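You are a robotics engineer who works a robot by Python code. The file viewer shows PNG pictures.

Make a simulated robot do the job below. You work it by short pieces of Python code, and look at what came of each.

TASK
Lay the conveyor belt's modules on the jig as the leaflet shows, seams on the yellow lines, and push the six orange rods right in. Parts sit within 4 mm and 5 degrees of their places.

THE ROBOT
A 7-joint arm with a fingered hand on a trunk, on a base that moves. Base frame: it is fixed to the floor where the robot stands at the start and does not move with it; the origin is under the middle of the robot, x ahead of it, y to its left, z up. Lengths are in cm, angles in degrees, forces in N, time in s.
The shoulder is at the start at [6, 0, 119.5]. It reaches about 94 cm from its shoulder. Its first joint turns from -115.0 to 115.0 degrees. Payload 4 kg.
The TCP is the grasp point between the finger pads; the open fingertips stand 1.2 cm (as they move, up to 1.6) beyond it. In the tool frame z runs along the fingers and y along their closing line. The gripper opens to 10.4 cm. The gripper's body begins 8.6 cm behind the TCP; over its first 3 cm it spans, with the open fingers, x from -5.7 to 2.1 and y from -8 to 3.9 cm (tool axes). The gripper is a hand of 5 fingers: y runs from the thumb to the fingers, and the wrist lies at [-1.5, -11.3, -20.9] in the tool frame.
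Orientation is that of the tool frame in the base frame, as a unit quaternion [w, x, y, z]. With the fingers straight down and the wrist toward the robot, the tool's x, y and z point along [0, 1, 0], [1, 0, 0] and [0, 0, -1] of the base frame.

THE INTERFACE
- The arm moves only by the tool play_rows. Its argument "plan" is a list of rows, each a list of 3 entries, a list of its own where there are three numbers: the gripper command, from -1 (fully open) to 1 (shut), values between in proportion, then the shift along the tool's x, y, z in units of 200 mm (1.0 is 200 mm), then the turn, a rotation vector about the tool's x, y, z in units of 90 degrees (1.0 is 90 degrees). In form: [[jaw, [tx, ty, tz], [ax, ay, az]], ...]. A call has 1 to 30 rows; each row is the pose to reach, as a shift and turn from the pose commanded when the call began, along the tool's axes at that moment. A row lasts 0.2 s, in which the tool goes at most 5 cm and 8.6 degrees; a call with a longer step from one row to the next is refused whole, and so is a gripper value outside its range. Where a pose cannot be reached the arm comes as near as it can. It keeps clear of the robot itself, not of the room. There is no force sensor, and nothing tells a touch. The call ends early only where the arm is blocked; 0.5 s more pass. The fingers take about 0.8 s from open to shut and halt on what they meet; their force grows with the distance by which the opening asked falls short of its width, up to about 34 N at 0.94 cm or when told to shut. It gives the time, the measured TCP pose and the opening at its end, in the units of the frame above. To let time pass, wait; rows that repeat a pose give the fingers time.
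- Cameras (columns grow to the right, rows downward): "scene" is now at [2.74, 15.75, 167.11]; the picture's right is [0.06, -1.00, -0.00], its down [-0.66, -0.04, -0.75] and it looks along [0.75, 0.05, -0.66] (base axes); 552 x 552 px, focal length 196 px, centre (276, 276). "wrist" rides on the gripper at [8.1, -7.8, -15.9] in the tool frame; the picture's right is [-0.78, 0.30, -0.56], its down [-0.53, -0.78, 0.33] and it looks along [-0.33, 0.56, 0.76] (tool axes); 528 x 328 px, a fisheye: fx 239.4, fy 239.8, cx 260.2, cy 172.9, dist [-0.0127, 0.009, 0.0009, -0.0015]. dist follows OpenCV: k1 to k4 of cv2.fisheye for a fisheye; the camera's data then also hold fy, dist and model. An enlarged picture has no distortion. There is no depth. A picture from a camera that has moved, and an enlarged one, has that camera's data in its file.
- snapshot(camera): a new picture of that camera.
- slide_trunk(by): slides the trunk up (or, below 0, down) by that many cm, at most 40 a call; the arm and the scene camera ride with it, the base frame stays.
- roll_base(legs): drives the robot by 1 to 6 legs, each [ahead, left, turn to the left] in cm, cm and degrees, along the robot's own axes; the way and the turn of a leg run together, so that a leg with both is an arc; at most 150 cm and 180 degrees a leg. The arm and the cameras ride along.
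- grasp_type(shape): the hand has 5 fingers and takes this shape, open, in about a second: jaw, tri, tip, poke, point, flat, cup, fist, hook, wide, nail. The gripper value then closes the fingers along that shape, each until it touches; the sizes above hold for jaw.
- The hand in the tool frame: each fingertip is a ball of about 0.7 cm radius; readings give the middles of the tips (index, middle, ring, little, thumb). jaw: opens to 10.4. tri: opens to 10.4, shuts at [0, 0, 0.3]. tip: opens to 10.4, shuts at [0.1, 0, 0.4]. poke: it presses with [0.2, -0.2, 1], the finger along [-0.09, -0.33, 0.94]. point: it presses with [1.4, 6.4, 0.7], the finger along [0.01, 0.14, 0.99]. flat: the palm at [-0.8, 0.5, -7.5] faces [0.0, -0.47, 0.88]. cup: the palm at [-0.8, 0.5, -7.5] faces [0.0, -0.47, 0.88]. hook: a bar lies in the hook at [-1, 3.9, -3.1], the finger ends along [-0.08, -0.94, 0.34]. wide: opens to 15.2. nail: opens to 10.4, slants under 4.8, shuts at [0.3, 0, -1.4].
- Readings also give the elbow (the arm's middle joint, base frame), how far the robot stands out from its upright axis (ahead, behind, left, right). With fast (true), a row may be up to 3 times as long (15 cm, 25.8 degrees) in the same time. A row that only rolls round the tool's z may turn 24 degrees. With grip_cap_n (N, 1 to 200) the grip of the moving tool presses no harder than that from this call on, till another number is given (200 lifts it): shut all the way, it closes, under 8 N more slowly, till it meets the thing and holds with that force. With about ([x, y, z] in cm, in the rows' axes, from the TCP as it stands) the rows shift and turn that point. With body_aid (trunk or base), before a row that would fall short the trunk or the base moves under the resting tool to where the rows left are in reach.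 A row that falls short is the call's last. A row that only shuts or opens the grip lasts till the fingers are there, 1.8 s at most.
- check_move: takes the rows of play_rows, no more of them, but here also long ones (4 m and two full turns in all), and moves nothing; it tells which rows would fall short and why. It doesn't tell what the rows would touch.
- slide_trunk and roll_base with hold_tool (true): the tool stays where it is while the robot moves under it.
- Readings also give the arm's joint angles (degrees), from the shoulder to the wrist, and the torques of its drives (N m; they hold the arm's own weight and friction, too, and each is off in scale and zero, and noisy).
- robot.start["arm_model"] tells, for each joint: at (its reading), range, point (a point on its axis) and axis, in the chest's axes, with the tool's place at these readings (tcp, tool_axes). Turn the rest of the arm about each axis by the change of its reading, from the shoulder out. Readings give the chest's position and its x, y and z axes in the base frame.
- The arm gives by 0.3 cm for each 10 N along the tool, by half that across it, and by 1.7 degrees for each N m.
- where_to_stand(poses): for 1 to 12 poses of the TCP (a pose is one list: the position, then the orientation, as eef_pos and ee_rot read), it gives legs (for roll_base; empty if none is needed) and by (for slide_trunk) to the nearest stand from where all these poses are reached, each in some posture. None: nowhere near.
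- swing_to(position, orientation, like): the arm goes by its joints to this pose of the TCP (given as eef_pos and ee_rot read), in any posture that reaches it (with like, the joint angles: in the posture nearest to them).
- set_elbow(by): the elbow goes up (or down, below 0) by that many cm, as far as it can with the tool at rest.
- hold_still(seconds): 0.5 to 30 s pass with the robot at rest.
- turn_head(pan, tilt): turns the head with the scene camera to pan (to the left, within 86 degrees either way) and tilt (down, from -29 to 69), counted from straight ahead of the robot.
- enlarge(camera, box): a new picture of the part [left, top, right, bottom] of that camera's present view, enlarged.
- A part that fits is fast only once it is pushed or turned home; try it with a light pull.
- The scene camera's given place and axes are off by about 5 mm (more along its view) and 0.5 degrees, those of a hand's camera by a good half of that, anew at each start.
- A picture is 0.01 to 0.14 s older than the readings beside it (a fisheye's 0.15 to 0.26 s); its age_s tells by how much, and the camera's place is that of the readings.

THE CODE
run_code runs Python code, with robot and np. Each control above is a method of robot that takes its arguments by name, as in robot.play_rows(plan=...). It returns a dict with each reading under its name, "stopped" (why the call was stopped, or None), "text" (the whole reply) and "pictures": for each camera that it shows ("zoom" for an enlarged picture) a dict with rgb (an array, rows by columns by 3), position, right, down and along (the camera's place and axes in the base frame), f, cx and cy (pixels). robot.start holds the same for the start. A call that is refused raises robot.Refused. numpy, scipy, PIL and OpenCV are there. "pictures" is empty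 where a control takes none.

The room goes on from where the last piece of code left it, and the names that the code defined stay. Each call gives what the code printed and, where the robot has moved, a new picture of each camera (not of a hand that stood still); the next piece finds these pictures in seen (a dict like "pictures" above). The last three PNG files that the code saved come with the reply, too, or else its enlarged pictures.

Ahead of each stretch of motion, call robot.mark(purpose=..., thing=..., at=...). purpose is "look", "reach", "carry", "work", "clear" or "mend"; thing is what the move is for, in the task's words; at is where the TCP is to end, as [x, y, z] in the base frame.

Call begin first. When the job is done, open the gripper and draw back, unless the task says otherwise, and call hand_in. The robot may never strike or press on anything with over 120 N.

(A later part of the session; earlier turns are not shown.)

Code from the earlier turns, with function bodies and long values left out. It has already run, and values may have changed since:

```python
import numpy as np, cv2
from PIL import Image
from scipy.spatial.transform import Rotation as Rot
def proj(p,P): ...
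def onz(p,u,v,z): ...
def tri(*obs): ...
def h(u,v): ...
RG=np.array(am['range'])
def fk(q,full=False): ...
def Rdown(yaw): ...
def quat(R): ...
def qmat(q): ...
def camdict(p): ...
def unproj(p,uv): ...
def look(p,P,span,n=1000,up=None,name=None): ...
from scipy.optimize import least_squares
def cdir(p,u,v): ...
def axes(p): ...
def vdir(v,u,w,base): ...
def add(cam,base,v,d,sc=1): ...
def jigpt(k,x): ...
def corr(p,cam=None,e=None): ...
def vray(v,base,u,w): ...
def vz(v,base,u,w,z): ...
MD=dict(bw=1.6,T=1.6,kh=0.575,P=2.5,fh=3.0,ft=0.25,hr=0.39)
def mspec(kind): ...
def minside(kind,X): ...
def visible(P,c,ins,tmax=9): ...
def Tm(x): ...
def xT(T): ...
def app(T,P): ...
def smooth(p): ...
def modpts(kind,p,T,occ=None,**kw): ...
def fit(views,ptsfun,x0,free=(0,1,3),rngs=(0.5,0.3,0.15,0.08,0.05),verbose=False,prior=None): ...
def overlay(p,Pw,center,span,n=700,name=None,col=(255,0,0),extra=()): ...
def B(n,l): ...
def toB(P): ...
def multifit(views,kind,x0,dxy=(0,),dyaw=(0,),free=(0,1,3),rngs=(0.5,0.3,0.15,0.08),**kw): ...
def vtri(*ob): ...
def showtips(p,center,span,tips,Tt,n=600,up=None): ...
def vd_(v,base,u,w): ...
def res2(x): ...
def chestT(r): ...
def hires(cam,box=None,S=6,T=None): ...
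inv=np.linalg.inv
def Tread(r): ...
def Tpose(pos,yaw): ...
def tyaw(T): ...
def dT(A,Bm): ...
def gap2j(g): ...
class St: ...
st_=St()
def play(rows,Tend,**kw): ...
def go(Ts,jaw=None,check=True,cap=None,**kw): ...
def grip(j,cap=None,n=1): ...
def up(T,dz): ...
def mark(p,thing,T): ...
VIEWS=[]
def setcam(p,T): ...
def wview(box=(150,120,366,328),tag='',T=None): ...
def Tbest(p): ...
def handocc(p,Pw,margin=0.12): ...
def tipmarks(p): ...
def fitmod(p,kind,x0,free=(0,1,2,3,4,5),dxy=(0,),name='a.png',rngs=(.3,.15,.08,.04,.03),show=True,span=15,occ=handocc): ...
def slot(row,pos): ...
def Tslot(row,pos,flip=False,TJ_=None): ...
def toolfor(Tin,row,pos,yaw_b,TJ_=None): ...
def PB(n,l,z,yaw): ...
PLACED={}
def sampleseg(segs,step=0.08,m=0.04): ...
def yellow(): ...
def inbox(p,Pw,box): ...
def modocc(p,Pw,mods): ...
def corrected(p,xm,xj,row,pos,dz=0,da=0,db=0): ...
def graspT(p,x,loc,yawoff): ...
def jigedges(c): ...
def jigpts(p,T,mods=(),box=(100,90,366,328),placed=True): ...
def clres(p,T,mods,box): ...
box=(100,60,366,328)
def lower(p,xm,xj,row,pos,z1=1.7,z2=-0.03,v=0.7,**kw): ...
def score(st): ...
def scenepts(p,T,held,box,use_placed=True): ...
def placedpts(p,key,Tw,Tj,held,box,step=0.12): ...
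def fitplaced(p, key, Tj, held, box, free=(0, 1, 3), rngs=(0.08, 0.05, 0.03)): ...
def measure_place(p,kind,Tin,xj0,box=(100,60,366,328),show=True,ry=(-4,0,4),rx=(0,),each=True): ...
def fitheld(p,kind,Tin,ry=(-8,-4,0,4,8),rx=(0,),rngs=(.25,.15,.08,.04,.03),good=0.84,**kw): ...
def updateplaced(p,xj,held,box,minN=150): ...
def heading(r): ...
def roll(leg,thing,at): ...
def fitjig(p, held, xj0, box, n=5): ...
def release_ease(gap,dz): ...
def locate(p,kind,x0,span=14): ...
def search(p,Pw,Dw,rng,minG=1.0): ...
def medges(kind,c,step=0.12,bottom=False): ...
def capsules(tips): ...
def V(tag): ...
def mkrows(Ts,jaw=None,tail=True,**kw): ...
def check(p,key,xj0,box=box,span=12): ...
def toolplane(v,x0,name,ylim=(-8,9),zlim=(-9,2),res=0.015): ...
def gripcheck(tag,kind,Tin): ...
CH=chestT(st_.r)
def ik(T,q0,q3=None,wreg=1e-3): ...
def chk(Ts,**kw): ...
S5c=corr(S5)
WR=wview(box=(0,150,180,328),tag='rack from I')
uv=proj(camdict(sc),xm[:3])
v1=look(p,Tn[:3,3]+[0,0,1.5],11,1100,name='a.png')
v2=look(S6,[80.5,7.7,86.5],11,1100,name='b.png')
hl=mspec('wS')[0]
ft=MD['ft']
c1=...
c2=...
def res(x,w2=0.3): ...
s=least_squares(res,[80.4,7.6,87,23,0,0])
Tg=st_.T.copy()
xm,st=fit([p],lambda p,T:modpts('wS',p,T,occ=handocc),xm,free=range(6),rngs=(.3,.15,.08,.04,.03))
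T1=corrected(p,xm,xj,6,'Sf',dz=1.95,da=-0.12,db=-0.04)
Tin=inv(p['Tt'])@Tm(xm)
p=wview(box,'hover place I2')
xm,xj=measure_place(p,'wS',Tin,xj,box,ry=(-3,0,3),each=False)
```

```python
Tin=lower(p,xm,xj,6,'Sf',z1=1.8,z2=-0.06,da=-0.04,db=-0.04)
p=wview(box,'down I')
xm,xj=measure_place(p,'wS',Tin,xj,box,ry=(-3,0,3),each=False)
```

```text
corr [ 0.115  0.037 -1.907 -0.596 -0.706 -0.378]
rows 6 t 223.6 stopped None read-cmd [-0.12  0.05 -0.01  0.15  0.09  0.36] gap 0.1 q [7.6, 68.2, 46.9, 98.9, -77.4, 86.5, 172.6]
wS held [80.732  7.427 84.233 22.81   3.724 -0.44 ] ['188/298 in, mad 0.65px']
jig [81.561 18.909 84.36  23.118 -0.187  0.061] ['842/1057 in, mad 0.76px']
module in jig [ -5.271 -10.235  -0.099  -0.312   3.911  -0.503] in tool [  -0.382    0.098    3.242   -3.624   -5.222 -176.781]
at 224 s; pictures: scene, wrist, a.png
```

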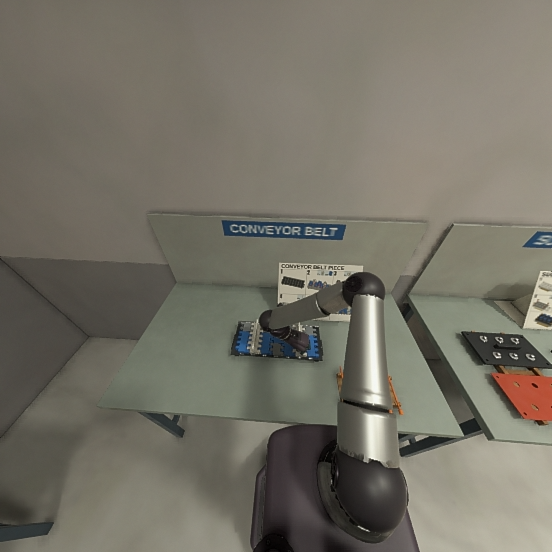

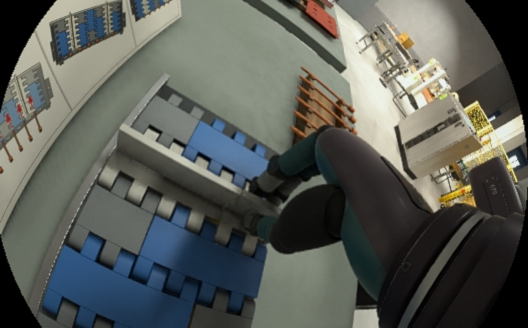

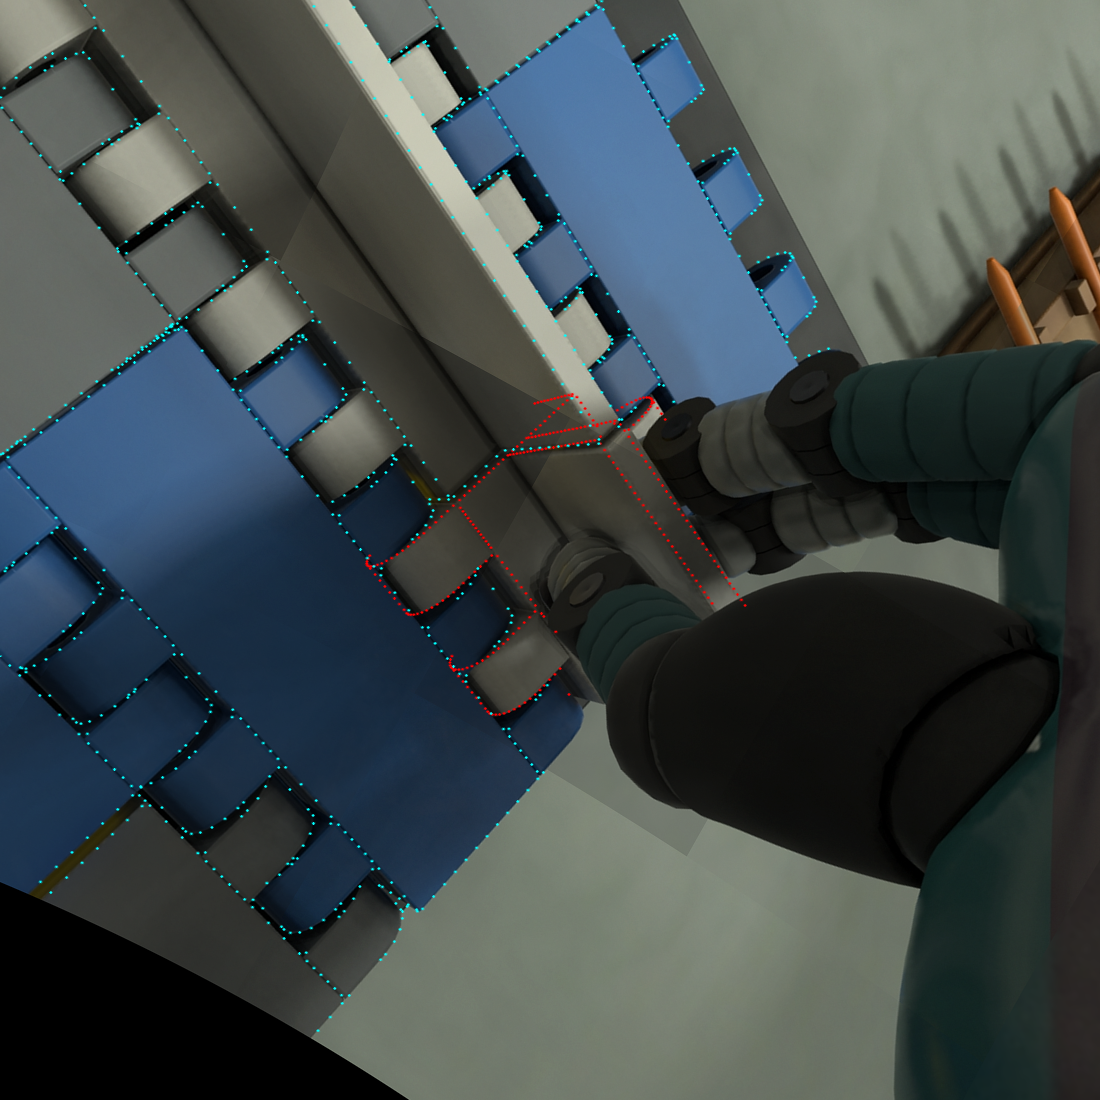

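```python
PLACED[(6,'Sf')]=('wS',Tm(np.r_[slot(6,'Sf'),0]))
b_,xj=check(p,(6,'Sf'),xj)
x_,s_=fitplaced(p,(6,'Sf'),Tm(xj),[],box,free=range(6),rngs=(.08,.05,.03));print(x_,s_)
S6=corr(hires('scene',[uv[0]-44,uv[1]-44,uv[0]+44,uv[1]+44]))
look(S6,[80.5,7.7,85.5],14,900,name='b.png');
```

```text
jig [81.561 18.909 84.361 23.12  -0.182  0.063] ['835/1060 in, mad 0.75px']
 z 0 [-0.08 -0.11  0.   -0.48] ['114/174 in, mad 0.57px']
 z 0.1 [-0.05 -0.09  0.1  -0.18] ['147/179 in, mad 0.75px']
 z 0.2 [-0.01 -0.03  0.2  -0.36] ['146/178 in, mad 0.48px']
 z 0.4 [ 0.08  0.09  0.4  -0.44] ['128/188 in, mad 0.83px']
[ -4.99  -10.024   0.229  -0.292  -0.125  -0.128] ['146/177 in, mad 0.41px']
at 224 s; pictures: a.png, b.png
```

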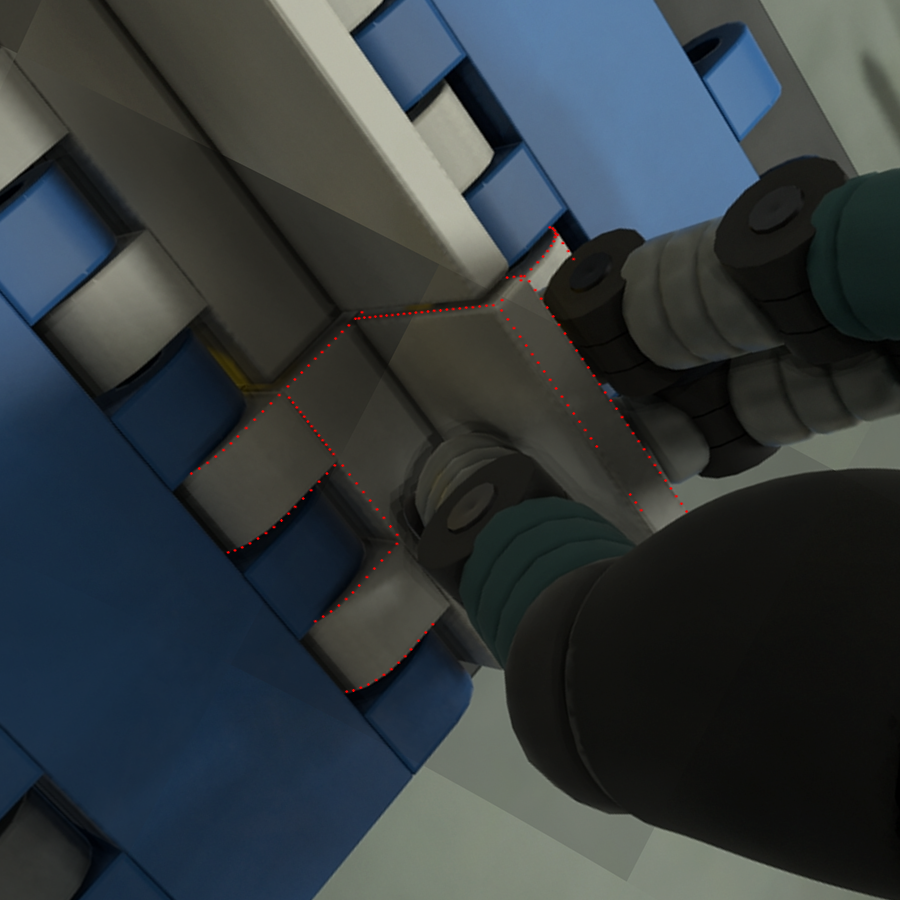

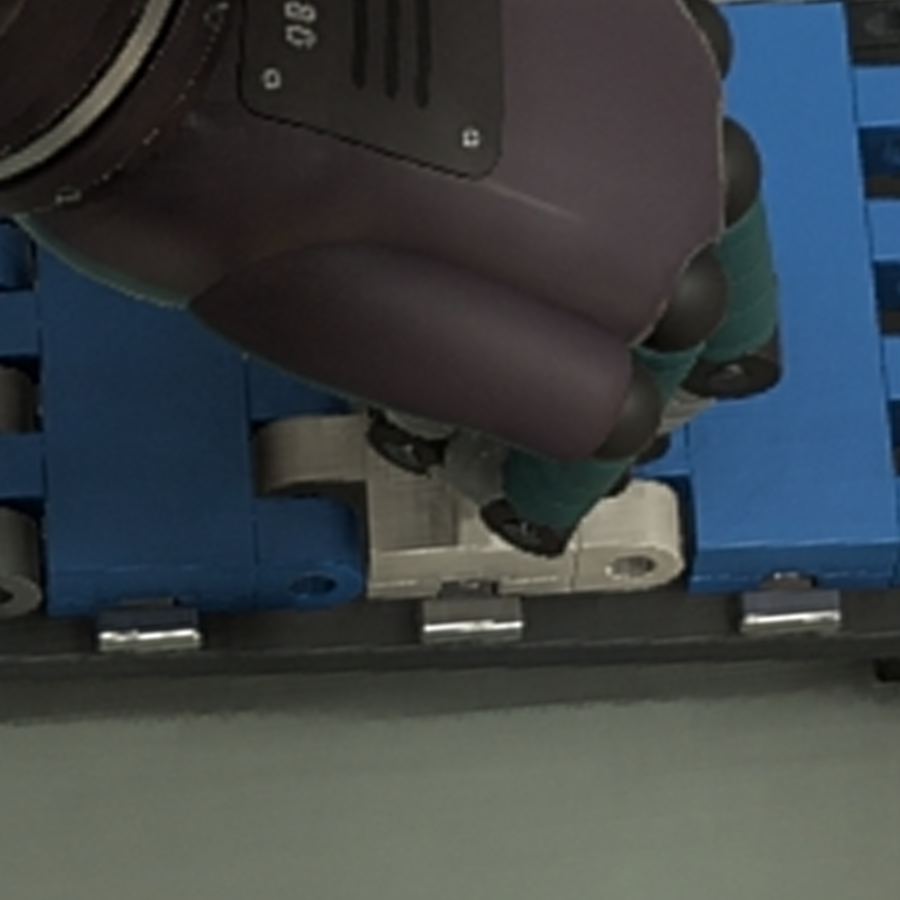

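```python
go(up(st_.T,-0.25),v=0.3,tail=False)
mark('clear','short white module',st_.T)
grip(gap2j(2.2),n=2)
p=wview(box,'released I')
b_,xj=check(p,(6,'Sf'),xj)
x_,s_=fitplaced(p,(6,'Sf'),Tm(xj),[],box,free=range(6),rngs=(.08,.05,.03));print(x_,s_)
```

```text
rows 1 t 224.1 stopped None read-cmd [-0.13 -0.09  0.14  0.28  0.    0.48] gap 0.1 q [7.6, 68.3, 46.7, 98.8, -77.5, 86.3, 172.7]
rows 2 t 225.9 stopped None read-cmd [-0.12 -0.11  0.13  0.28  0.    0.48] gap 2.5 q [7.7, 68.3, 46.7, 98.8, -77.6, 86.2, 172.6]
tips [[0.84, 1.77, 0.37], [-0.76, 1.81, 0.25], [-2.5, -0.69, -5.57], [-3.72, -0.79, -6.19], [-0.04, -2.02, 0.26]]
jig [81.492 18.907 84.471 23.244 -0.238  0.008] ['802/1026 in, mad 0.77px']
 z 0 [ 0.04  0.05  0.1  -0.46] ['123/150 in, mad 0.71px']
 z 0.1 [ 0.06  0.11  0.2  -1.31] ['116/151 in, mad 0.67px']
 z 0.2 [ 0.11  0.11  0.3  -0.22] ['85/156 in, mad 0.54px']
 z 0.4 [0.22 0.11 0.5  0.74] ['83/171 in, mad 0.55px']
[ -5.005 -10.014  -0.027  -0.329   0.068   0.137] ['121/147 in, mad 0.42px']
at 226 s; pictures: scene, wrist, a.png
```

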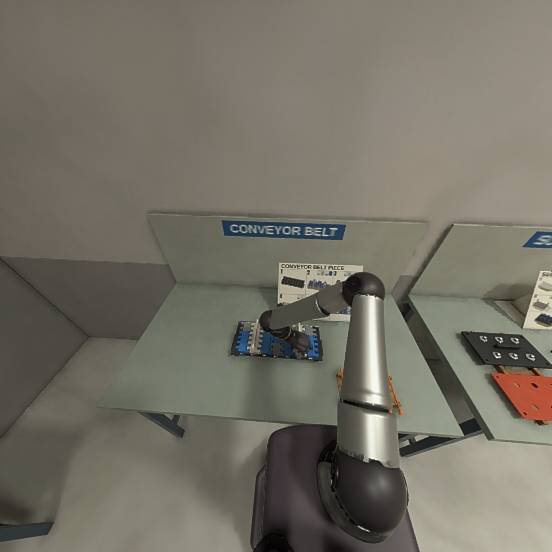

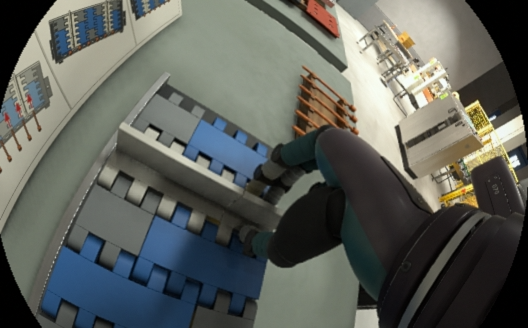

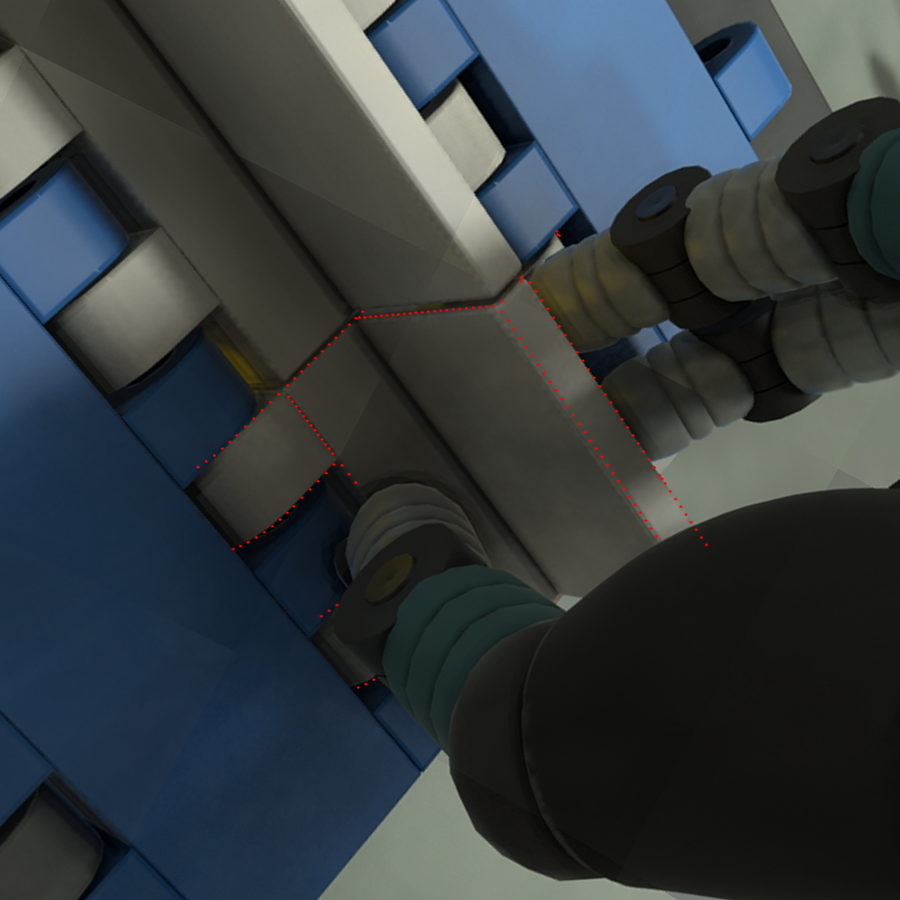

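```python
PLACED[(6,'Sf')]=('wS',Tm([-5.0,-10.01,0,-0.3]))
print([ (i,v['tag']) for i,v in enumerate(VIEWS)][-12:])
Pr=np.r_[B(65,-52),83.1]
look(S5c,Pr,30,1100,name='a.png')
look(WR,Pr,30,1100,name='b.png')
pl=hires('wrist',(0,60,110,260));pl=setcam(pl,p['Tt'])
look(pl,np.r_[B(101,-22),86],24,900,name='c.png');
```

```text
[(51, 'down N'), (52, 'rel N'), (53, 'hover H'), (54, 'hover place H'), (55, 'down H'), (56, 'hover I'), (57, 'rack from I'), (58, 'hover place I'), (59, 'regrip I'), (60, 'hover place I2'), (61, 'down I'), (62, 'released I')]
at 226 s; pictures: a.png, b.png, c.png
```

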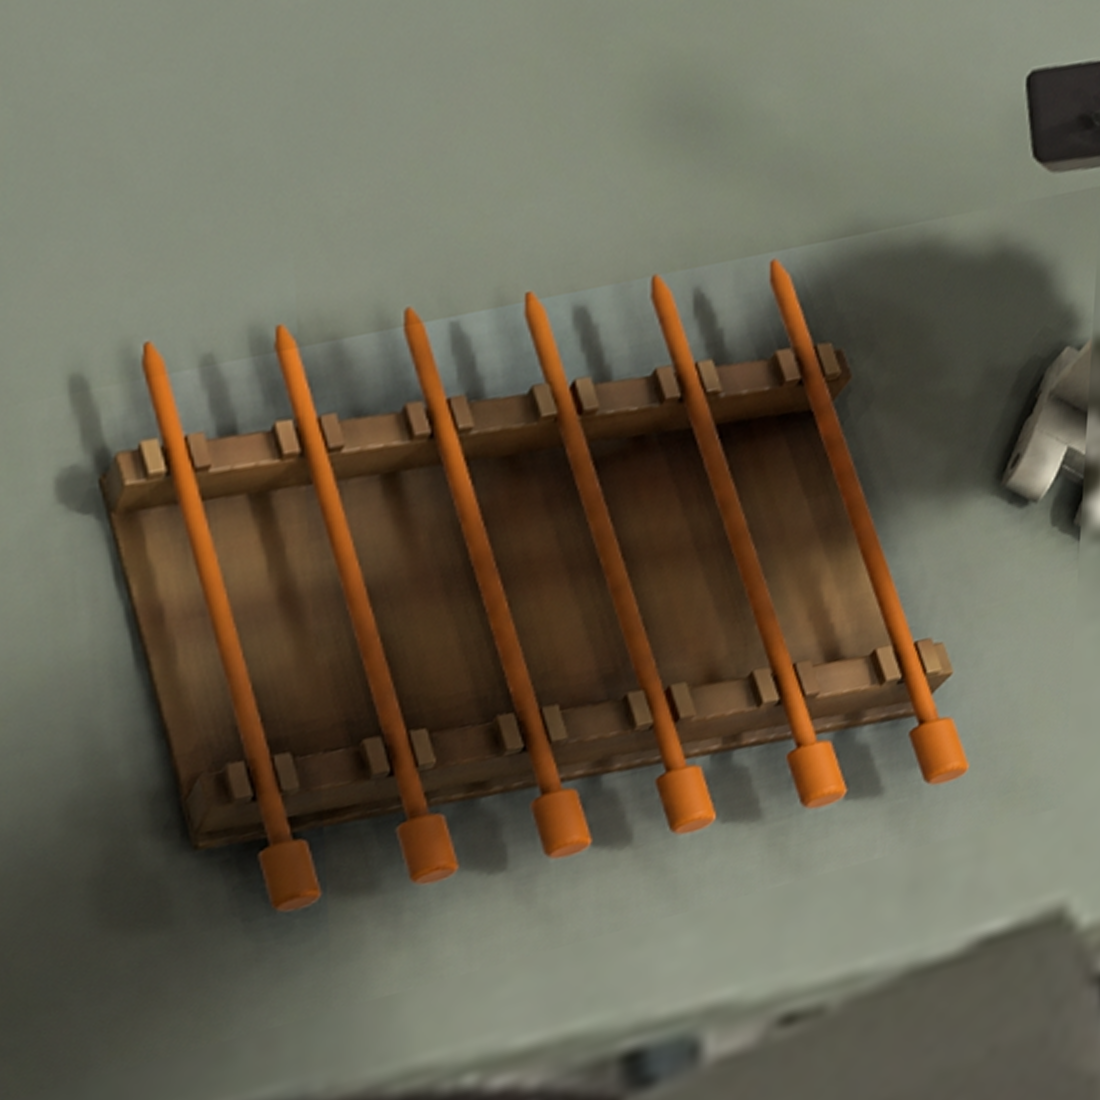

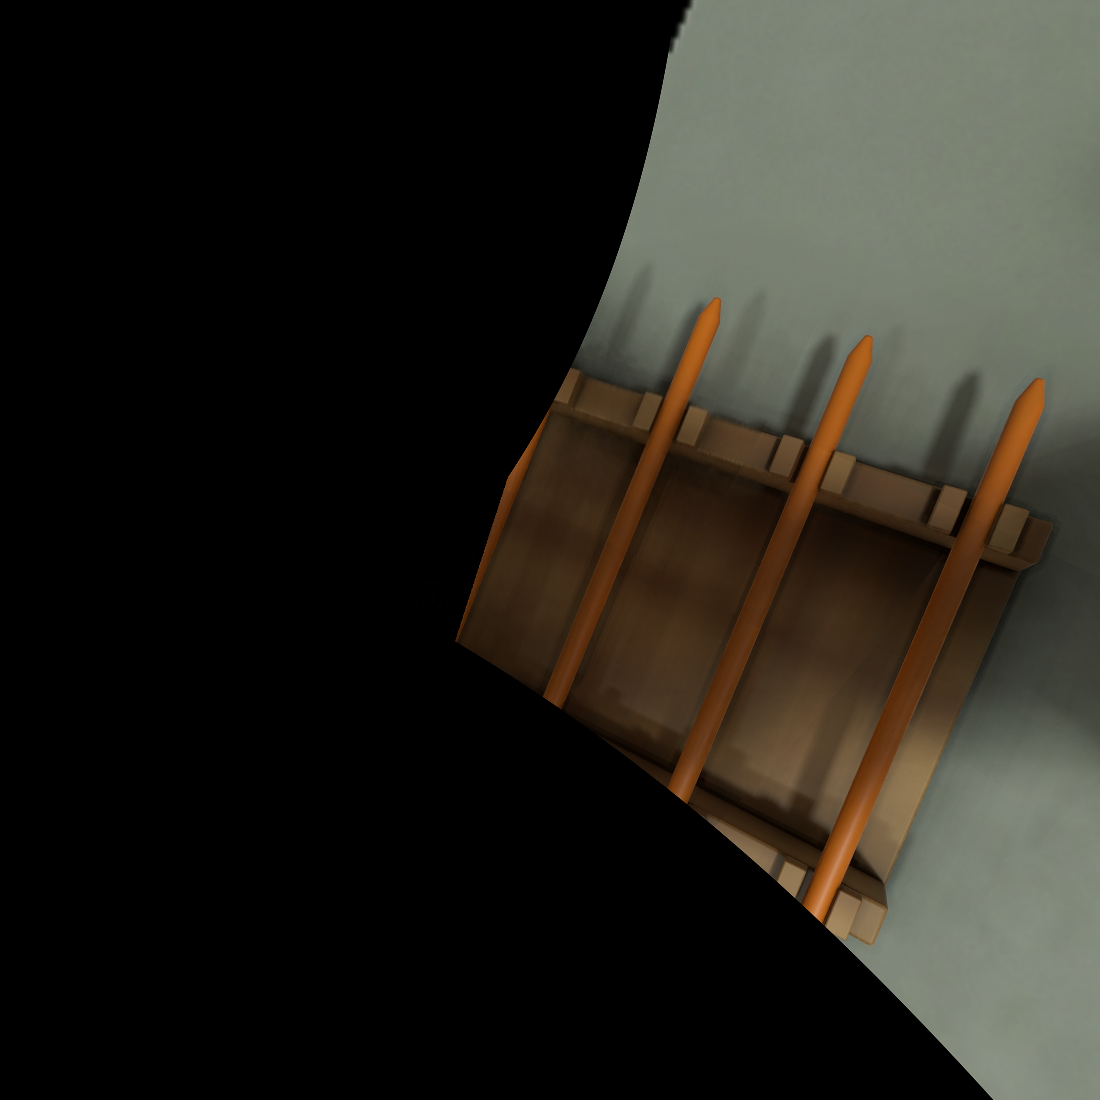

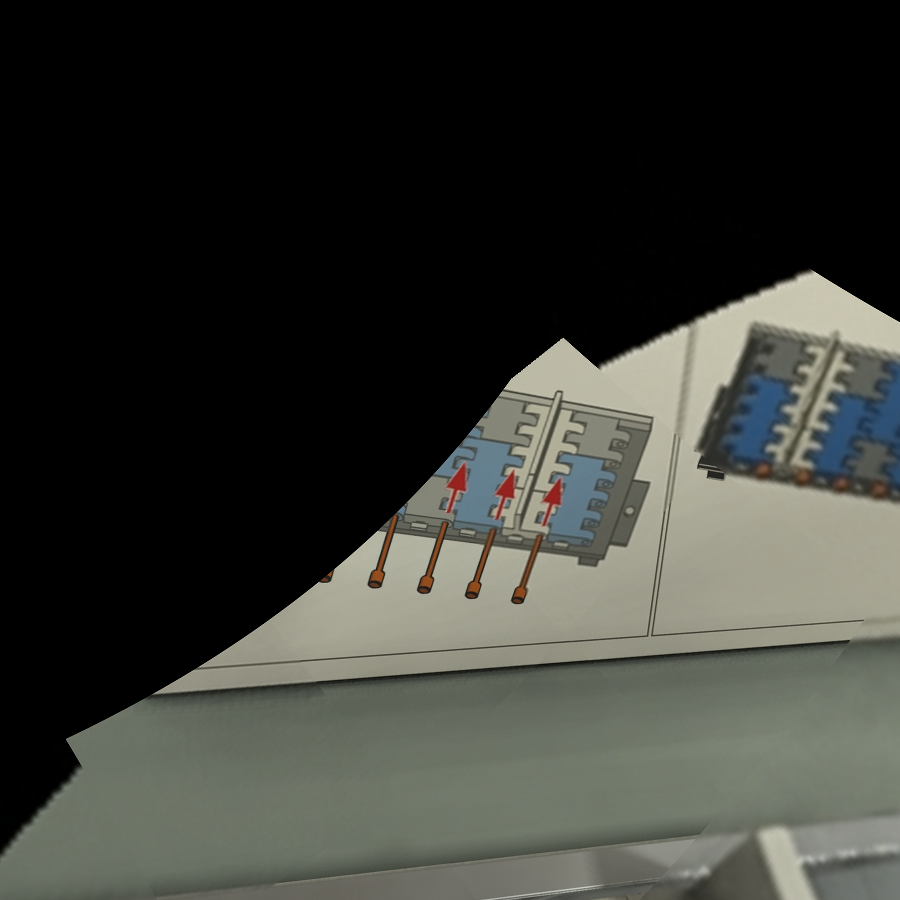

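```python
RD=dict(r=0.3,R=0.65,Lh=1.6,Ls=14.6,Lc=0.7,rt=0.1)
def rodpts(p,T,RD=RD,occ=None,step=0.15,box=None,smin=-9,smax=99):
    c=app(inv(T),p['position']);rho=np.hypot(c[1],c[2]);e1=np.array([0,c[1],c[2]])/rho;e2=np.cross([1,0,0],e1);ex=np.array([1.,0,0])
    P=[];D=[]
    def cone(s0,r0,s1,r1,st):
        k=(r1-r0)/(s1-s0)
        rc=r0+k*(c[0]-s0);cs=np.clip(rc/rho,-1,1);sn=np.sqrt(1-cs*cs)
        for sg in(1,-1):
            u=cs*e1+sg*sn*e2;a=ex*s0+u*r0;b=ex*s1+u*r1;Q,E=sampleseg([(a,b)],st,0.08);P.append(Q);D.append(E)
    r,R,Lh,Ls,Lc,rt=[RD[k] for k in('r','R','Lh','Ls','Lc','rt')]
    cone(0,r,Ls-Lc,r,step);cone(Ls-Lc,r,Ls,rt,step/3);cone(-Lh+.1,R,-.1,R,step/2)
    def arc(s,rad,side,n=14,lim=1.1):
        th=np.linspace(-lim,lim,n)+(0 if side>0 else np.pi)
        P.append(ex*s+rad*(np.cos(th)[:,None]*e1+np.sin(th)[:,None]*e2));D.append(-np.sin(th)[:,None]*e1+np.cos(th)[:,None]*e2)
    arc(-Lh,R-.03,1 if c[0]>-Lh else -1);arc(0,R-.03,1 if c[0]<0 else -1);arc(Ls,rt,1 if c[0]<Ls else -1,5,.6)
    P=np.vstack(P);D=np.vstack(D)
    def inside(X):
        s=X[...,0];q=np.hypot(X[...,1],X[...,2])
        return ((s>-Lh+.02)&(s<-.02)&(q<R-.05))|((s>0)&(s<Ls-Lc)&(q<r-.03))
    v=visible(P,c,inside)&(P[:,0]>smin)&(P[:,0]<smax);P,D=P[v],D[v]
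    W=app(T,P);uv=proj(p,W);H_,W_=p['rgb'].shape[:2];v=(uv[:,0]>3)&(uv[:,1]>3)&(uv[:,0]<W_-4)&(uv[:,1]<H_-4)
    v[v]=p['rgb'][uv[v,1].astype(int),uv[v,0].astype(int)].max(1)>6
    if box is not None: v&=(uv[:,0]>box[0]*6)&(uv[:,0]<box[2]*6)&(uv[:,1]>box[1]*6)&(uv[:,1]<box[3]*6)
    if occ is not None: v&=occ(p,W)
    return P[v],D[v]
va=look(S5c,Pr,30,1100)
tips=[(148,343),(281,326),(409,308),(530,292),(656,276),(775,261)];nk=[(283,846),(421,820),(556,793),(681,771),(810,746),(933,723)]
RODS=[]
for t,h in zip(tips,nk):
    a=onz(va,*h,83.1);b=onz(va,*t,83.1);print(toB(a),toB(b),np.linalg.norm(b-a))
    RODS.append(np.r_[a,np.degrees(np.arctan2(*(b-a)[1::-1])),0,0])
vb=look(WR,Pr,30,1100)
for t,w in zip(tips[3:],[(717,298),(869,336),(1041,379)]): print(tri((va,*t),(vb,*w)))
pr=setcam(hires('wrist',(280,55,370,150)),p['Tt']);look(pr,Pr,30,1100,name='a.png');
```

```text
[ 58.12  -42.539  83.1  ] [ 72.741 -42.525  83.1  ] 14.620854536256292
[ 58.123 -46.326  83.1  ] [ 72.726 -46.309  83.1  ] 14.60335265739856
[ 58.168 -50.155  83.1  ] [ 72.761 -50.068  83.1  ] 14.5937727748626
[ 58.128 -53.78   83.1  ] [ 72.764 -53.712  83.1  ] 14.635930973351128
[ 58.151 -57.65   83.1  ] [ 72.747 -57.605  83.1  ] 14.596132024847595
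[ 58.149 -61.44   83.1  ] [ 72.726 -61.383  83.1  ] 14.577510848808167
(array([ 88.119, -20.409,  83.067]), [0.012805648517452542, 0.012805648517471688])
(array([ 89.686, -24.009,  83.001]), [0.01790763527738282, 0.017907635277377792])
(array([ 91.191, -27.501,  82.964]), [0.01996952730938503, 0.019969527309423262])
at 226 s; pictures: a.png
```

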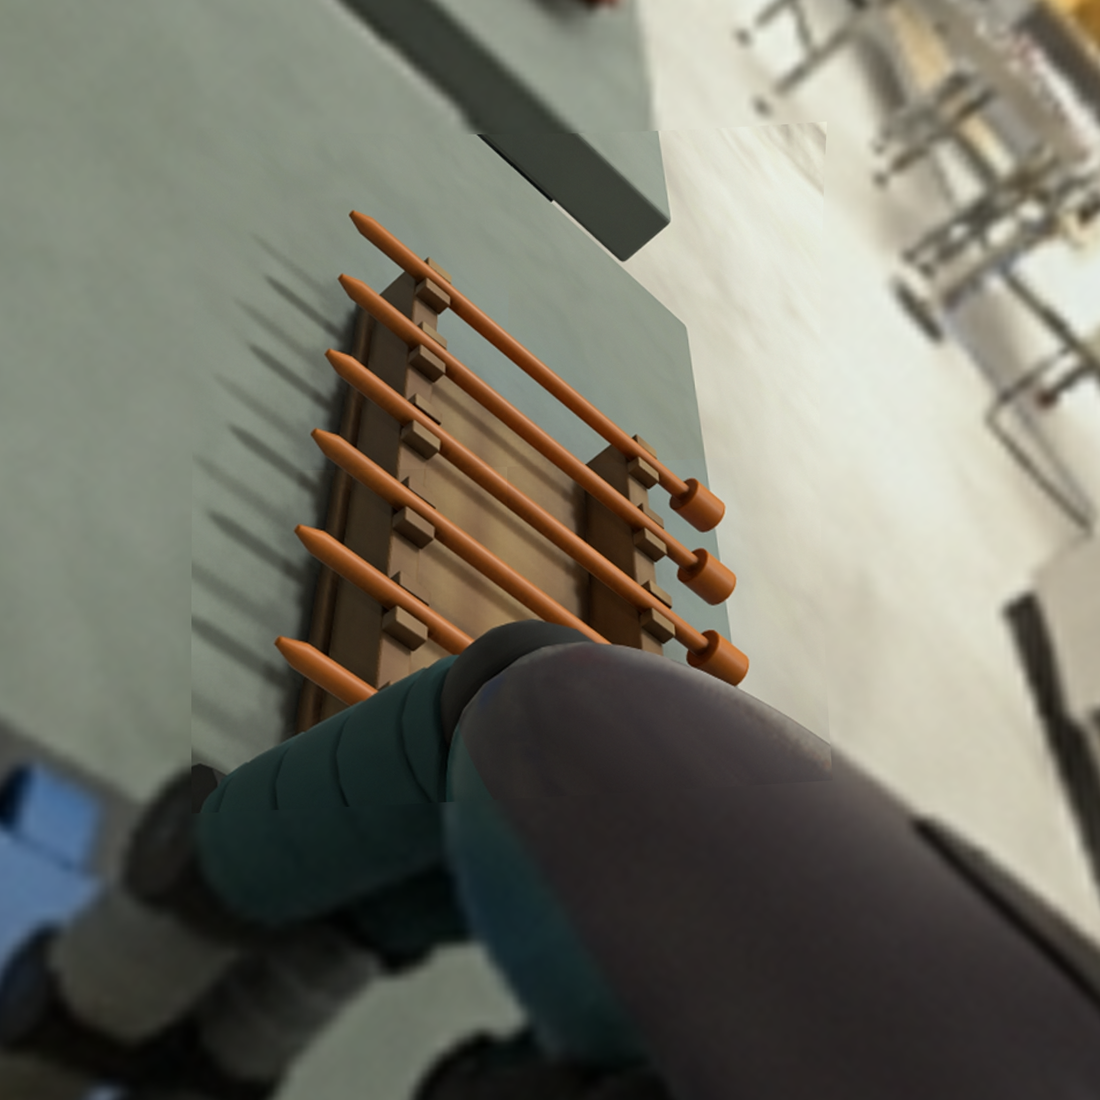

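```python
vc=look(pr,Pr,30,1100)
for t,w in zip(tips,[(278,641),(297,529),(314,432),(327,353),(341,278),(351,213)]):
    X_,e=tri((va,*t),(vc,*w));print(toB(X_),np.round(e,2))
def fitshape(views,x0,keys,RD0,rngs=(.15,.08,.05),occs=None):
    RDx=dict(RD0);x=np.array(x0,float)
    for rg in rngs:
        x,st=fit(views,lambda p,T:rodpts(p,T,RDx),x,free=(0,1,2,3,4),rngs=(rg,))
    return x,st
for i in (3,4,5):
    x0=RODS[i].copy();x0[2]=83.0
    x_,st=fitshape([S5c,WR],x0,[],RD);print(toB(x_[:3]),x_[3:]-[23.4,0,0],st)
T_=Tm(x_);im1=overlay(WR,app(T_,rodpts(WR,T_)[0]),app(T_,np.array([12.5,0,0])),6,600)
im2=overlay(S5c,app(T_,rodpts(S5c,T_)[0]),app(T_,np.array([0.5,0,0])),6,600)
Image.fromarray(np.hstack([im1,im2])).save('a.png')
```

```text
[ 72.843 -42.569  82.77 ] [0.07 0.07]
[ 72.833 -46.375  82.747] [0.07 0.07]
[ 72.847 -50.136  82.792] [0.07 0.07]
[ 72.847 -53.794  82.76 ] [0.09 0.09]
[ 72.82  -57.696  82.78 ] [0.08 0.08]
[ 72.831 -61.518  82.754] [0.06 0.06]
[ 58.217 -53.68   83.063] [-0.119  0.41   0.   ] ['258/279 in, mad 0.14px', '171/176 in, mad 0.26px']
[ 58.218 -57.595  83.044] [-0.171  0.51   0.   ] ['261/279 in, mad 0.22px', '179/184 in, mad 0.20px']
[ 58.222 -61.363  83.022] [-0.288  0.543  0.   ] ['261/279 in, mad 0.23px', '182/198 in, mad 0.32px']
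at 226 s; pictures: a.png
```

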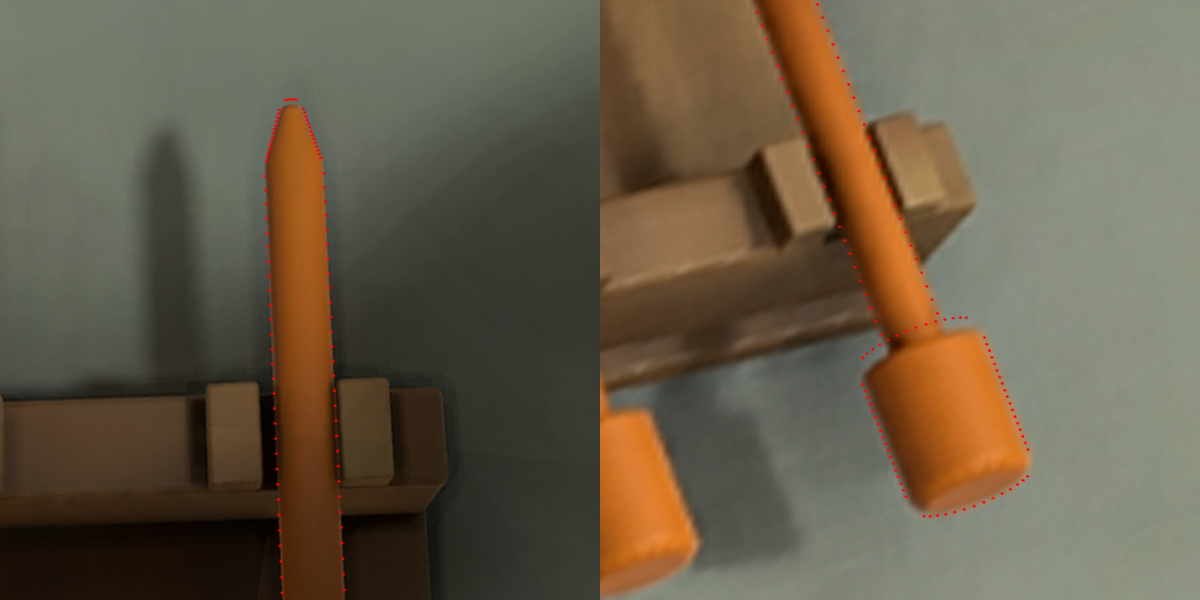

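```python
print(RG.T);print(CH)
def chest(n,l,z=118.8,h=23.9):
    T=np.eye(4);T[:3,:3]=Rot.from_euler('z',h,degrees=True).as_matrix();T[:2,3]=B(n,l);T[2,3]=z;return T
keys=[('rack1',PB(60,-42.5,83.3,-90)),('rack6',PB(60,-61.4,83.3,-90)),('h1 out',PB(59,-2.6,85.6,-90)),('h1 in',PB(72,-2.6,85.6,-90)),('h6 out',PB(59,-27.6,85.6,-90)),('h6 in',PB(72,-27.6,85.6,-90))]
for n_,l_ in [(30.9,-32.6),(20,-15),(25,0),(15,0),(25,10)]:
    CH=chest(n_,l_);print('stand',n_,l_)
    for q3 in (40,10,-20):
        out=[]
        for nm,T_ in keys:
            q,e,el=ik(T_,[0,60,q3,100,-50,80,140],q3);out.append('%s%s'%(np.round(q).astype(int).tolist(),'' if e<0.1 else '!'))
        print(' ',q3,*out)
```

```text
[[-112.  -18. -147.    2. -164. -115. -172.]
 [ 112.  155.  147.  152.  164.  115.  172.]]
[[  0.915  -0.404   0.001  41.25 ]
 [  0.404   0.915   0.002 -17.84 ]
 [ -0.001  -0.001   1.    118.91 ]
 [  0.      0.      0.      1.   ]]
stand 30.9 -32.6
  40 [48, 69, 42, 133, -109, 76, 172]! [80, 68, 40, 127, -130, 67, 151] [-33, 66, 36, 89, -45, 80, 172]! [-26, 73, 40, 76, -58, 87, 172]! [6, 53, 37, 126, -67, 64, 172]! [9, 63, 40, 110, -77, 73, 172]!
  10 [10, 51, 10, 131, -86, 43, 172]! [50, 55, 10, 126, -127, 44, 172]! [-55, 58, 10, 94, -26, 66, 172]! [-44, 65, 10, 77, -33, 73, 161] [-26, 48, 8, 128, -51, 44, 172]! [-17, 53, 10, 112, -57, 51, 165]
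  -20 [-26, 57, -21, 132, -68, 19, 172]! [19, 54, -19, 122, -111, 19, 172]! [-78, 60, -20, 94, 2, 61, 152] [-63, 66, -20, 77, -5, 67, 143] [-58, 52, -20, 131, -25, 27, 157] [-43, 55, -20, 112, -26, 37, 143]
stand 20 -15
  40 [62, 68, 40, 112, -114, 65, 147] [76, 72, 40, 89, -112, 51, 118] [-3, 63, 39, 105, -67, 75, 172]! [-1, 71, 40, 84, -72, 81, 160] [40, 62, 40, 122, -100, 70, 166] [32, 67, 40, 97, -91, 71, 149]
  10 [36, 57, 10, 112, -103, 40, 157] [55, 63, 10, 89, -96, 31, 126] [-28, 54, 10, 108, -48, 55, 167] [-21, 62, 10, 84, -47, 64, 150] [12, 51, 10, 122, -87, 45, 168] [10, 57, 10, 97, -69, 49, 144]
  -20 [9, 59, -20, 112, -93, 18, 164] [33, 65, -20, 89, -69, 11, 119] [-53, 56, -20, 108, -17, 44, 143] [-41, 64, -20, 84, -17, 54, 132] [-16, 53, -20, 122, -67, 23, 159] [-13, 59, -20, 97, -38, 33, 127]
stand 25 0
  40 [81, 69, 40, 102, -120, 53, 128] [83, 79, 40, 65, -101, 41, 90] [23, 58, 40, 125, -85, 69, 172]! [20, 65, 40, 106, -85, 73, 163] [69, 62, 40, 123, -118, 64, 150] [54, 66, 40, 101, -103, 63, 139]
  10 [57, 59, 10, 102, -112, 32, 143] [67, 72, 10, 65, -74, 24, 88] [-7, 49, 10, 126, -70, 45, 172]! [-4, 55, 10, 106, -64, 51, 156] [42, 51, 10, 123, -113, 40, 164] [31, 56, 10, 101, -86, 41, 141]
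  -20 [33, 61, -20, 102, -117, 12, 166] [51, 74, -20, 65, -14, 13, 52] [-37, 52, -20, 128, -48, 24, 161] [-28, 57, -20, 106, -34, 35, 136] [13, 52, -20, 121, -106, 19, 172]! [7, 58, -20, 101, -59, 22, 129]
stand 15 0
  40 [68, 73, 40, 86, -108, 55, 121] [69, 85, 40, 46, -91, 45, 81] [21, 63, 40, 111, -86, 72, 167] [17, 70, 40, 85, -82, 76, 148] [57, 64, 40, 106, -106, 63, 142] [44, 72, 40, 80, -95, 65, 127]
  10 [47, 64, 10, 86, -89, 34, 125] [58, 80, 10, 46, -58, 34, 76] [-4, 53, 10, 111, -66, 49, 161] [-3, 62, 10, 85, -57, 58, 141] [33, 54, 10, 106, -91, 40, 146] [25, 64, 10, 80, -70, 47, 124]
  -20 [26, 66, -20, 86, -56, 16, 112] [46, 81, -20, 46, -14, 27, 57] [-30, 55, -20, 111, -37, 33, 141] [-23, 64, -20, 85, -26, 45, 123] [8, 56, -20, 106, -70, 20, 139] [6, 65, -20, 80, -35, 32, 107]
stand 25 10
  40 [84, 73, 40, 85, -113, 46, 110] [75, 91, 40, 29, -77, 40, 55] [44, 62, 40, 130, -105, 71, 172]! [35, 64, 40, 107, -94, 70, 155] [79, 63, 40, 112, -119, 56, 135] [62, 69, 40, 91, -104, 58, 125]
  10 [64, 65, 10, 85, -98, 26, 119] [68, 88, 10, 29, -42, 33, 49] [14, 49, 10, 129, -90, 44, 172]! [11, 54, 10, 107, -75, 47, 153] [54, 53, 10, 112, -114, 34, 150] [41, 60, 10, 91, -85, 37, 127]
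  -20 [43, 66, -20, 85, -69, 7, 112] [61, 89, -20, 29, 0, 31, 35] [-17, 52, -20, 129, -78, 21, 172]! [-14, 56, -20, 107, -47, 29, 137] [28, 55, -20, 111, -120, 15, 172] [20, 61, -20, 91, -53, 19, 113]
at 226 s; pictures: none, as the robot has not moved
```

```python
keys=[('rack1',PB(62.9,-42.5,83.3,-90)),('rack6',PB(62.9,-61.4,83.3,-90)),('h1 out',PB(63,-2.6,85.6,-90)),('h1 in',PB(72,-2.6,85.6,-90)),('h6 out',PB(63,-27.6,85.6,-90)),('h6 in',PB(72,-27.6,85.6,-90))]
for n_,l_ in [(20,-15),(15,-15),(10,-15),(15,-8),(10,-8),(12,-22),(6,-25)]:
    CH=chest(n_,l_);print('stand',n_,l_)
    for q3 in (40,20):
        out=[]
        for nm,T_ in keys:
            q,e,el=ik(T_,[0,60,q3,100,-50,80,140],q3);out.append('%s%s'%(np.round(q).astype(int).tolist(),'' if e<0.1 else '!'))
        print(' ',q3,*out)
print([ (np.round(toB(a[:3,3])).tolist(),round(tyaw(a)-23.4),c) for a,b,c in st_.log[-22:]])
```

```text
stand 20 -15
  40 [59, 68, 40, 107, -111, 64, 145] [72, 74, 40, 84, -109, 52, 116] [-2, 65, 40, 100, -70, 77, 172]! [-1, 71, 40, 84, -72, 81, 160] [38, 63, 40, 115, -97, 70, 161] [32, 67, 40, 97, -91, 71, 149]
  20 [42, 60, 20, 107, -101, 48, 150] [59, 67, 20, 84, -97, 38, 120] [-17, 58, 20, 101, -56, 63, 166] [-14, 64, 20, 84, -56, 69, 154] [20, 54, 20, 115, -86, 53, 161] [18, 59, 20, 97, -77, 56, 147]
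stand 15 -15
  40 [53, 70, 40, 98, -105, 64, 139] [65, 76, 40, 75, -104, 53, 112] [-1, 68, 40, 92, -72, 79, 166] [-2, 74, 40, 73, -73, 83, 153] [35, 65, 40, 105, -93, 70, 154] [29, 70, 40, 86, -88, 72, 142]
  20 [38, 62, 20, 98, -93, 49, 142] [54, 70, 20, 75, -88, 41, 113] [-15, 61, 20, 92, -56, 66, 160] [-13, 68, 20, 73, -55, 72, 147] [19, 57, 20, 105, -81, 54, 153] [16, 63, 20, 86, -73, 58, 139]
stand 10 -15
  40 [48, 73, 40, 88, -101, 65, 134] [59, 80, 40, 64, -98, 55, 106] [-1, 71, 40, 82, -72, 81, 159] [-4, 79, 40, 60, -74, 86, 144] [32, 67, 40, 95, -90, 71, 147] [25, 74, 40, 74, -86, 74, 134]
  20 [34, 65, 20, 88, -86, 50, 135] [49, 74, 20, 64, -80, 44, 106] [-14, 65, 20, 82, -56, 70, 153] [-13, 74, 20, 60, -55, 76, 140] [17, 60, 20, 95, -76, 56, 145] [14, 68, 20, 74, -69, 62, 131]
stand 15 -8
  40 [59, 72, 40, 91, -107, 60, 130] [66, 80, 40, 61, -98, 50, 98] [9, 66, 40, 99, -77, 76, 165] [7, 72, 40, 80, -77, 80, 151] [44, 65, 40, 104, -98, 67, 147] [37, 70, 40, 85, -92, 69, 135]
  20 [45, 64, 20, 91, -94, 45, 133] [57, 75, 20, 61, -80, 39, 98] [-6, 59, 20, 99, -62, 62, 159] [-5, 65, 20, 80, -60, 68, 146] [28, 57, 20, 104, -86, 52, 148] [24, 64, 20, 85, -76, 55, 134]
stand 10 -8
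  40 [53, 74, 40, 81, -101, 61, 125] [59, 85, 40, 49, -93, 52, 92] [8, 69, 40, 89, -77, 78, 157] [5, 76, 40, 67, -77, 82, 143] [40, 68, 40, 94, -95, 68, 141] [32, 74, 40, 72, -89, 70, 128]
  20 [41, 68, 20, 81, -86, 47, 126] [52, 80, 20, 49, -73, 43, 90] [-5, 62, 20, 89, -61, 65, 152] [-5, 71, 20, 67, -59, 71, 139] [26, 60, 20, 94, -80, 53, 140] [21, 68, 20, 72, -72, 59, 126]
stand 12 -22
  40 [43, 70, 40, 96, -100, 68, 144] [59, 75, 40, 80, -103, 58, 120] [-10, 73, 40, 77, -68, 84, 162] [-12, 80, 40, 55, -70, 89, 147] [24, 66, 40, 99, -86, 73, 155] [19, 72, 40, 78, -83, 76, 142]
  20 [28, 63, 20, 96, -86, 52, 145] [47, 68, 20, 80, -88, 45, 121] [-22, 66, 20, 77, -51, 73, 155] [-20, 76, 20, 55, -52, 81, 143] [9, 59, 20, 99, -72, 58, 152] [7, 66, 20, 78, -66, 64, 138]
stand 6 -25
  40 [34, 74, 40, 84, -94, 70, 139] [50, 78, 40, 70, -98, 61, 117] [-15, 79, 40, 58, -68, 89, 152] [-22, 92, 40, 22, -71, 95, 131] [17, 70, 40, 85, -82, 76, 148] [11, 78, 40, 60, -81, 80, 134]
  20 [22, 67, 20, 84, -77, 56, 138] [39, 72, 20, 70, -80, 49, 117] [-24, 74, 20, 58, -50, 81, 147] [-26, 90, 20, 22, -51, 92, 129] [4, 64, 20, 85, -66, 63, 144] [2, 73, 20, 60, -62, 70, 130]
[([87.0, -30.0, 88.0], 0, [-52.7, 83.8, -68.2, 110.1, -49.1, -52.6, 102.7]), ([87.0, -30.0, 87.0], -1, [-52.0, 84.6, -67.0, 109.4, -47.3, -51.9, 102.6]), ([87.0, -30.0, 87.0], -1, [-52.5, 85.1, -67.2, 109.3, -46.8, -51.5, 103.3]), ([87.0, -30.0, 87.0], -1, [-52.5, 85.1, -67.2, 109.3, -46.7, -51.5, 103.3]), ([87.0, -30.0, 93.0], -1, [-54.2, 78.2, -72.9, 111.8, -56.4, -52.9, 107.1]), ([92.0, -49.0, 87.0], -85, [0.3, 62.7, -8.3, 79.5, -46.5, 42.0, 117.9]), ([92.0, -49.0, 84.0], -86, [-0.1, 66.8, -9.2, 77.6, -46.4, 40.5, 119.7]), ([92.0, -49.0, 84.0], -86, [-0.1, 66.8, -9.2, 77.6, -46.4, 40.5, 119.7]), ([77.0, -5.0, 90.0],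 -89, [-42.2, 60.3, 4.9, 75.1, -30.9, 76.5, 151.1]), ([77.0, -5.0, 88.0], -90, [-42.7, 64.5, 4.2, 71.7, -30.6, 76.9, 151.3]), ([77.0, -5.0, 88.0], -90, [-42.7, 64.7, 4.2, 71.6, -30.6, 76.9, 151.3]), ([67.0, -71.0, 87.0], -40, [84.0, 56.8, 30.3, 110.3, -160.5, 16.9, 126.3]), ([66.0, -71.0, 84.0], -40, [86.8, 63.3, 33.2, 108.7, -158.9, 20.5, 119.7]), ([66.0, -71.0, 84.0], -40, [86.8, 63.3, 33.2, 108.8, -159.0, 20.5, 119.8]), ([77.0, -25.0, 90.0], -89, [10.5, 63.8, 50.4, 102.4, -76.5, 86.9, 166.7]), ([77.0, -25.0, 90.0], -89, [10.5, 64.1, 50.1, 102.5, -76.7, 86.5, 166.8]), ([77.0, -25.0, 89.0], -89, [10.2, 66.0, 49.6, 102.1, -78.1, 86.2, 167.8]), ([77.0, -25.0, 89.0], -89, [10.2, 66.0, 49.6, 102.1, -78.1, 86.2, 167.8]), ([77.0, -25.0, 89.0], -94, [9.1, 66.1, 48.9, 100.1, -76.4, 87.5, 171.1]), ([77.0, -25.0, 87.0], -94, [7.6, 68.2, 46.9, 98.9, -77.4, 86.5, 172.6]), ([77.0, -25.0, 87.0], -94, [7.6, 68.3, 46.7, 98.8, -77.5, 86.3, 172.7]), ([77.0, -25.0, 87.0], -94, [7.7, 68.3, 46.7, 98.8, -77.6, 86.2, 172.6])]
at 226 s; pictures: none, as the robot has not moved
```

```python
Tu=up(st_.T,6);Tu=PB(*toB(Tu[:3,3])[:3],-90)
mark('clear','short white module',Tu)
go([up(st_.T,3),Tu],jaw=gap2j(2.2),v=2.5,tail=False)
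print(toB(np.r_[st_.r['robot x, y, heading'][:2],0]))
r=roll([-19.8,13.8,0],'orange rod',PB(62.9,-42.5,87,-90)[:3,3])
print(toB(np.r_[st_.r['robot x, y, heading'][:2],0]),toB(st_.T[:3,3]))
```

```text
rows 4 t 227.3 stopped None read-cmd [-0.15 -0.16 -0.09  0.11  0.02  0.37] gap 2.37 q [12.6, 59.9, 51.9, 103.0, -73.8, 85.9, 164.3]
[ 30.913 -32.631   0.   ]
t: 229.4
eef_pos: [56.95, 12.32, 93.18]
ee_rot: [-0.001, 0.978, 0.206, 0.0]
finger_gap: 2.37
shape: tri
fingertips: [[0.84, 1.77, 0.37], [-0.76, 1.81, 0.25], [-2.5, -0.69, -5.57], [-3.72, -0.79, -6.19], [-0.06, -1.87, 0.26]]
joint angles: [12.7, 59.8, 51.9, 103.2, -73.8, 85.8, 164.4]
joint torques: [0.66, -17.32, 4.41, -2.37, -0.23, 0.76, 0.02]
elbow: [52.65, -5.0, 136.4]
trunk travel left (down, up): [-76.8, 22.2]
robot x, y, heading: [17.56, -13.13, 23.8]
stands out: [49.9, 27.6, 27.6, 27.6]
chest position: [17.5, -13.25, 118.83]
chest axes: [[0.9149, 0.4038, -0.0016], [-0.4038, 0.9149, -0.0009], [0.0011, 0.0015, 1.0]]
head pan, tilt: [3.6, 41.5]
[[-23.861   4.711   0.04 ]
 [-23.858   4.725   0.09 ]
 [-23.768   4.545   0.   ]] -0.007555251845481337
read-cmd [-0.184 -0.106 -0.046  0.112  0.023  0.397]
[ 10.901 -19.024   0.   ] [ 57.37  -11.287  93.226]
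at 229 s; pictures: scene, wrist
```

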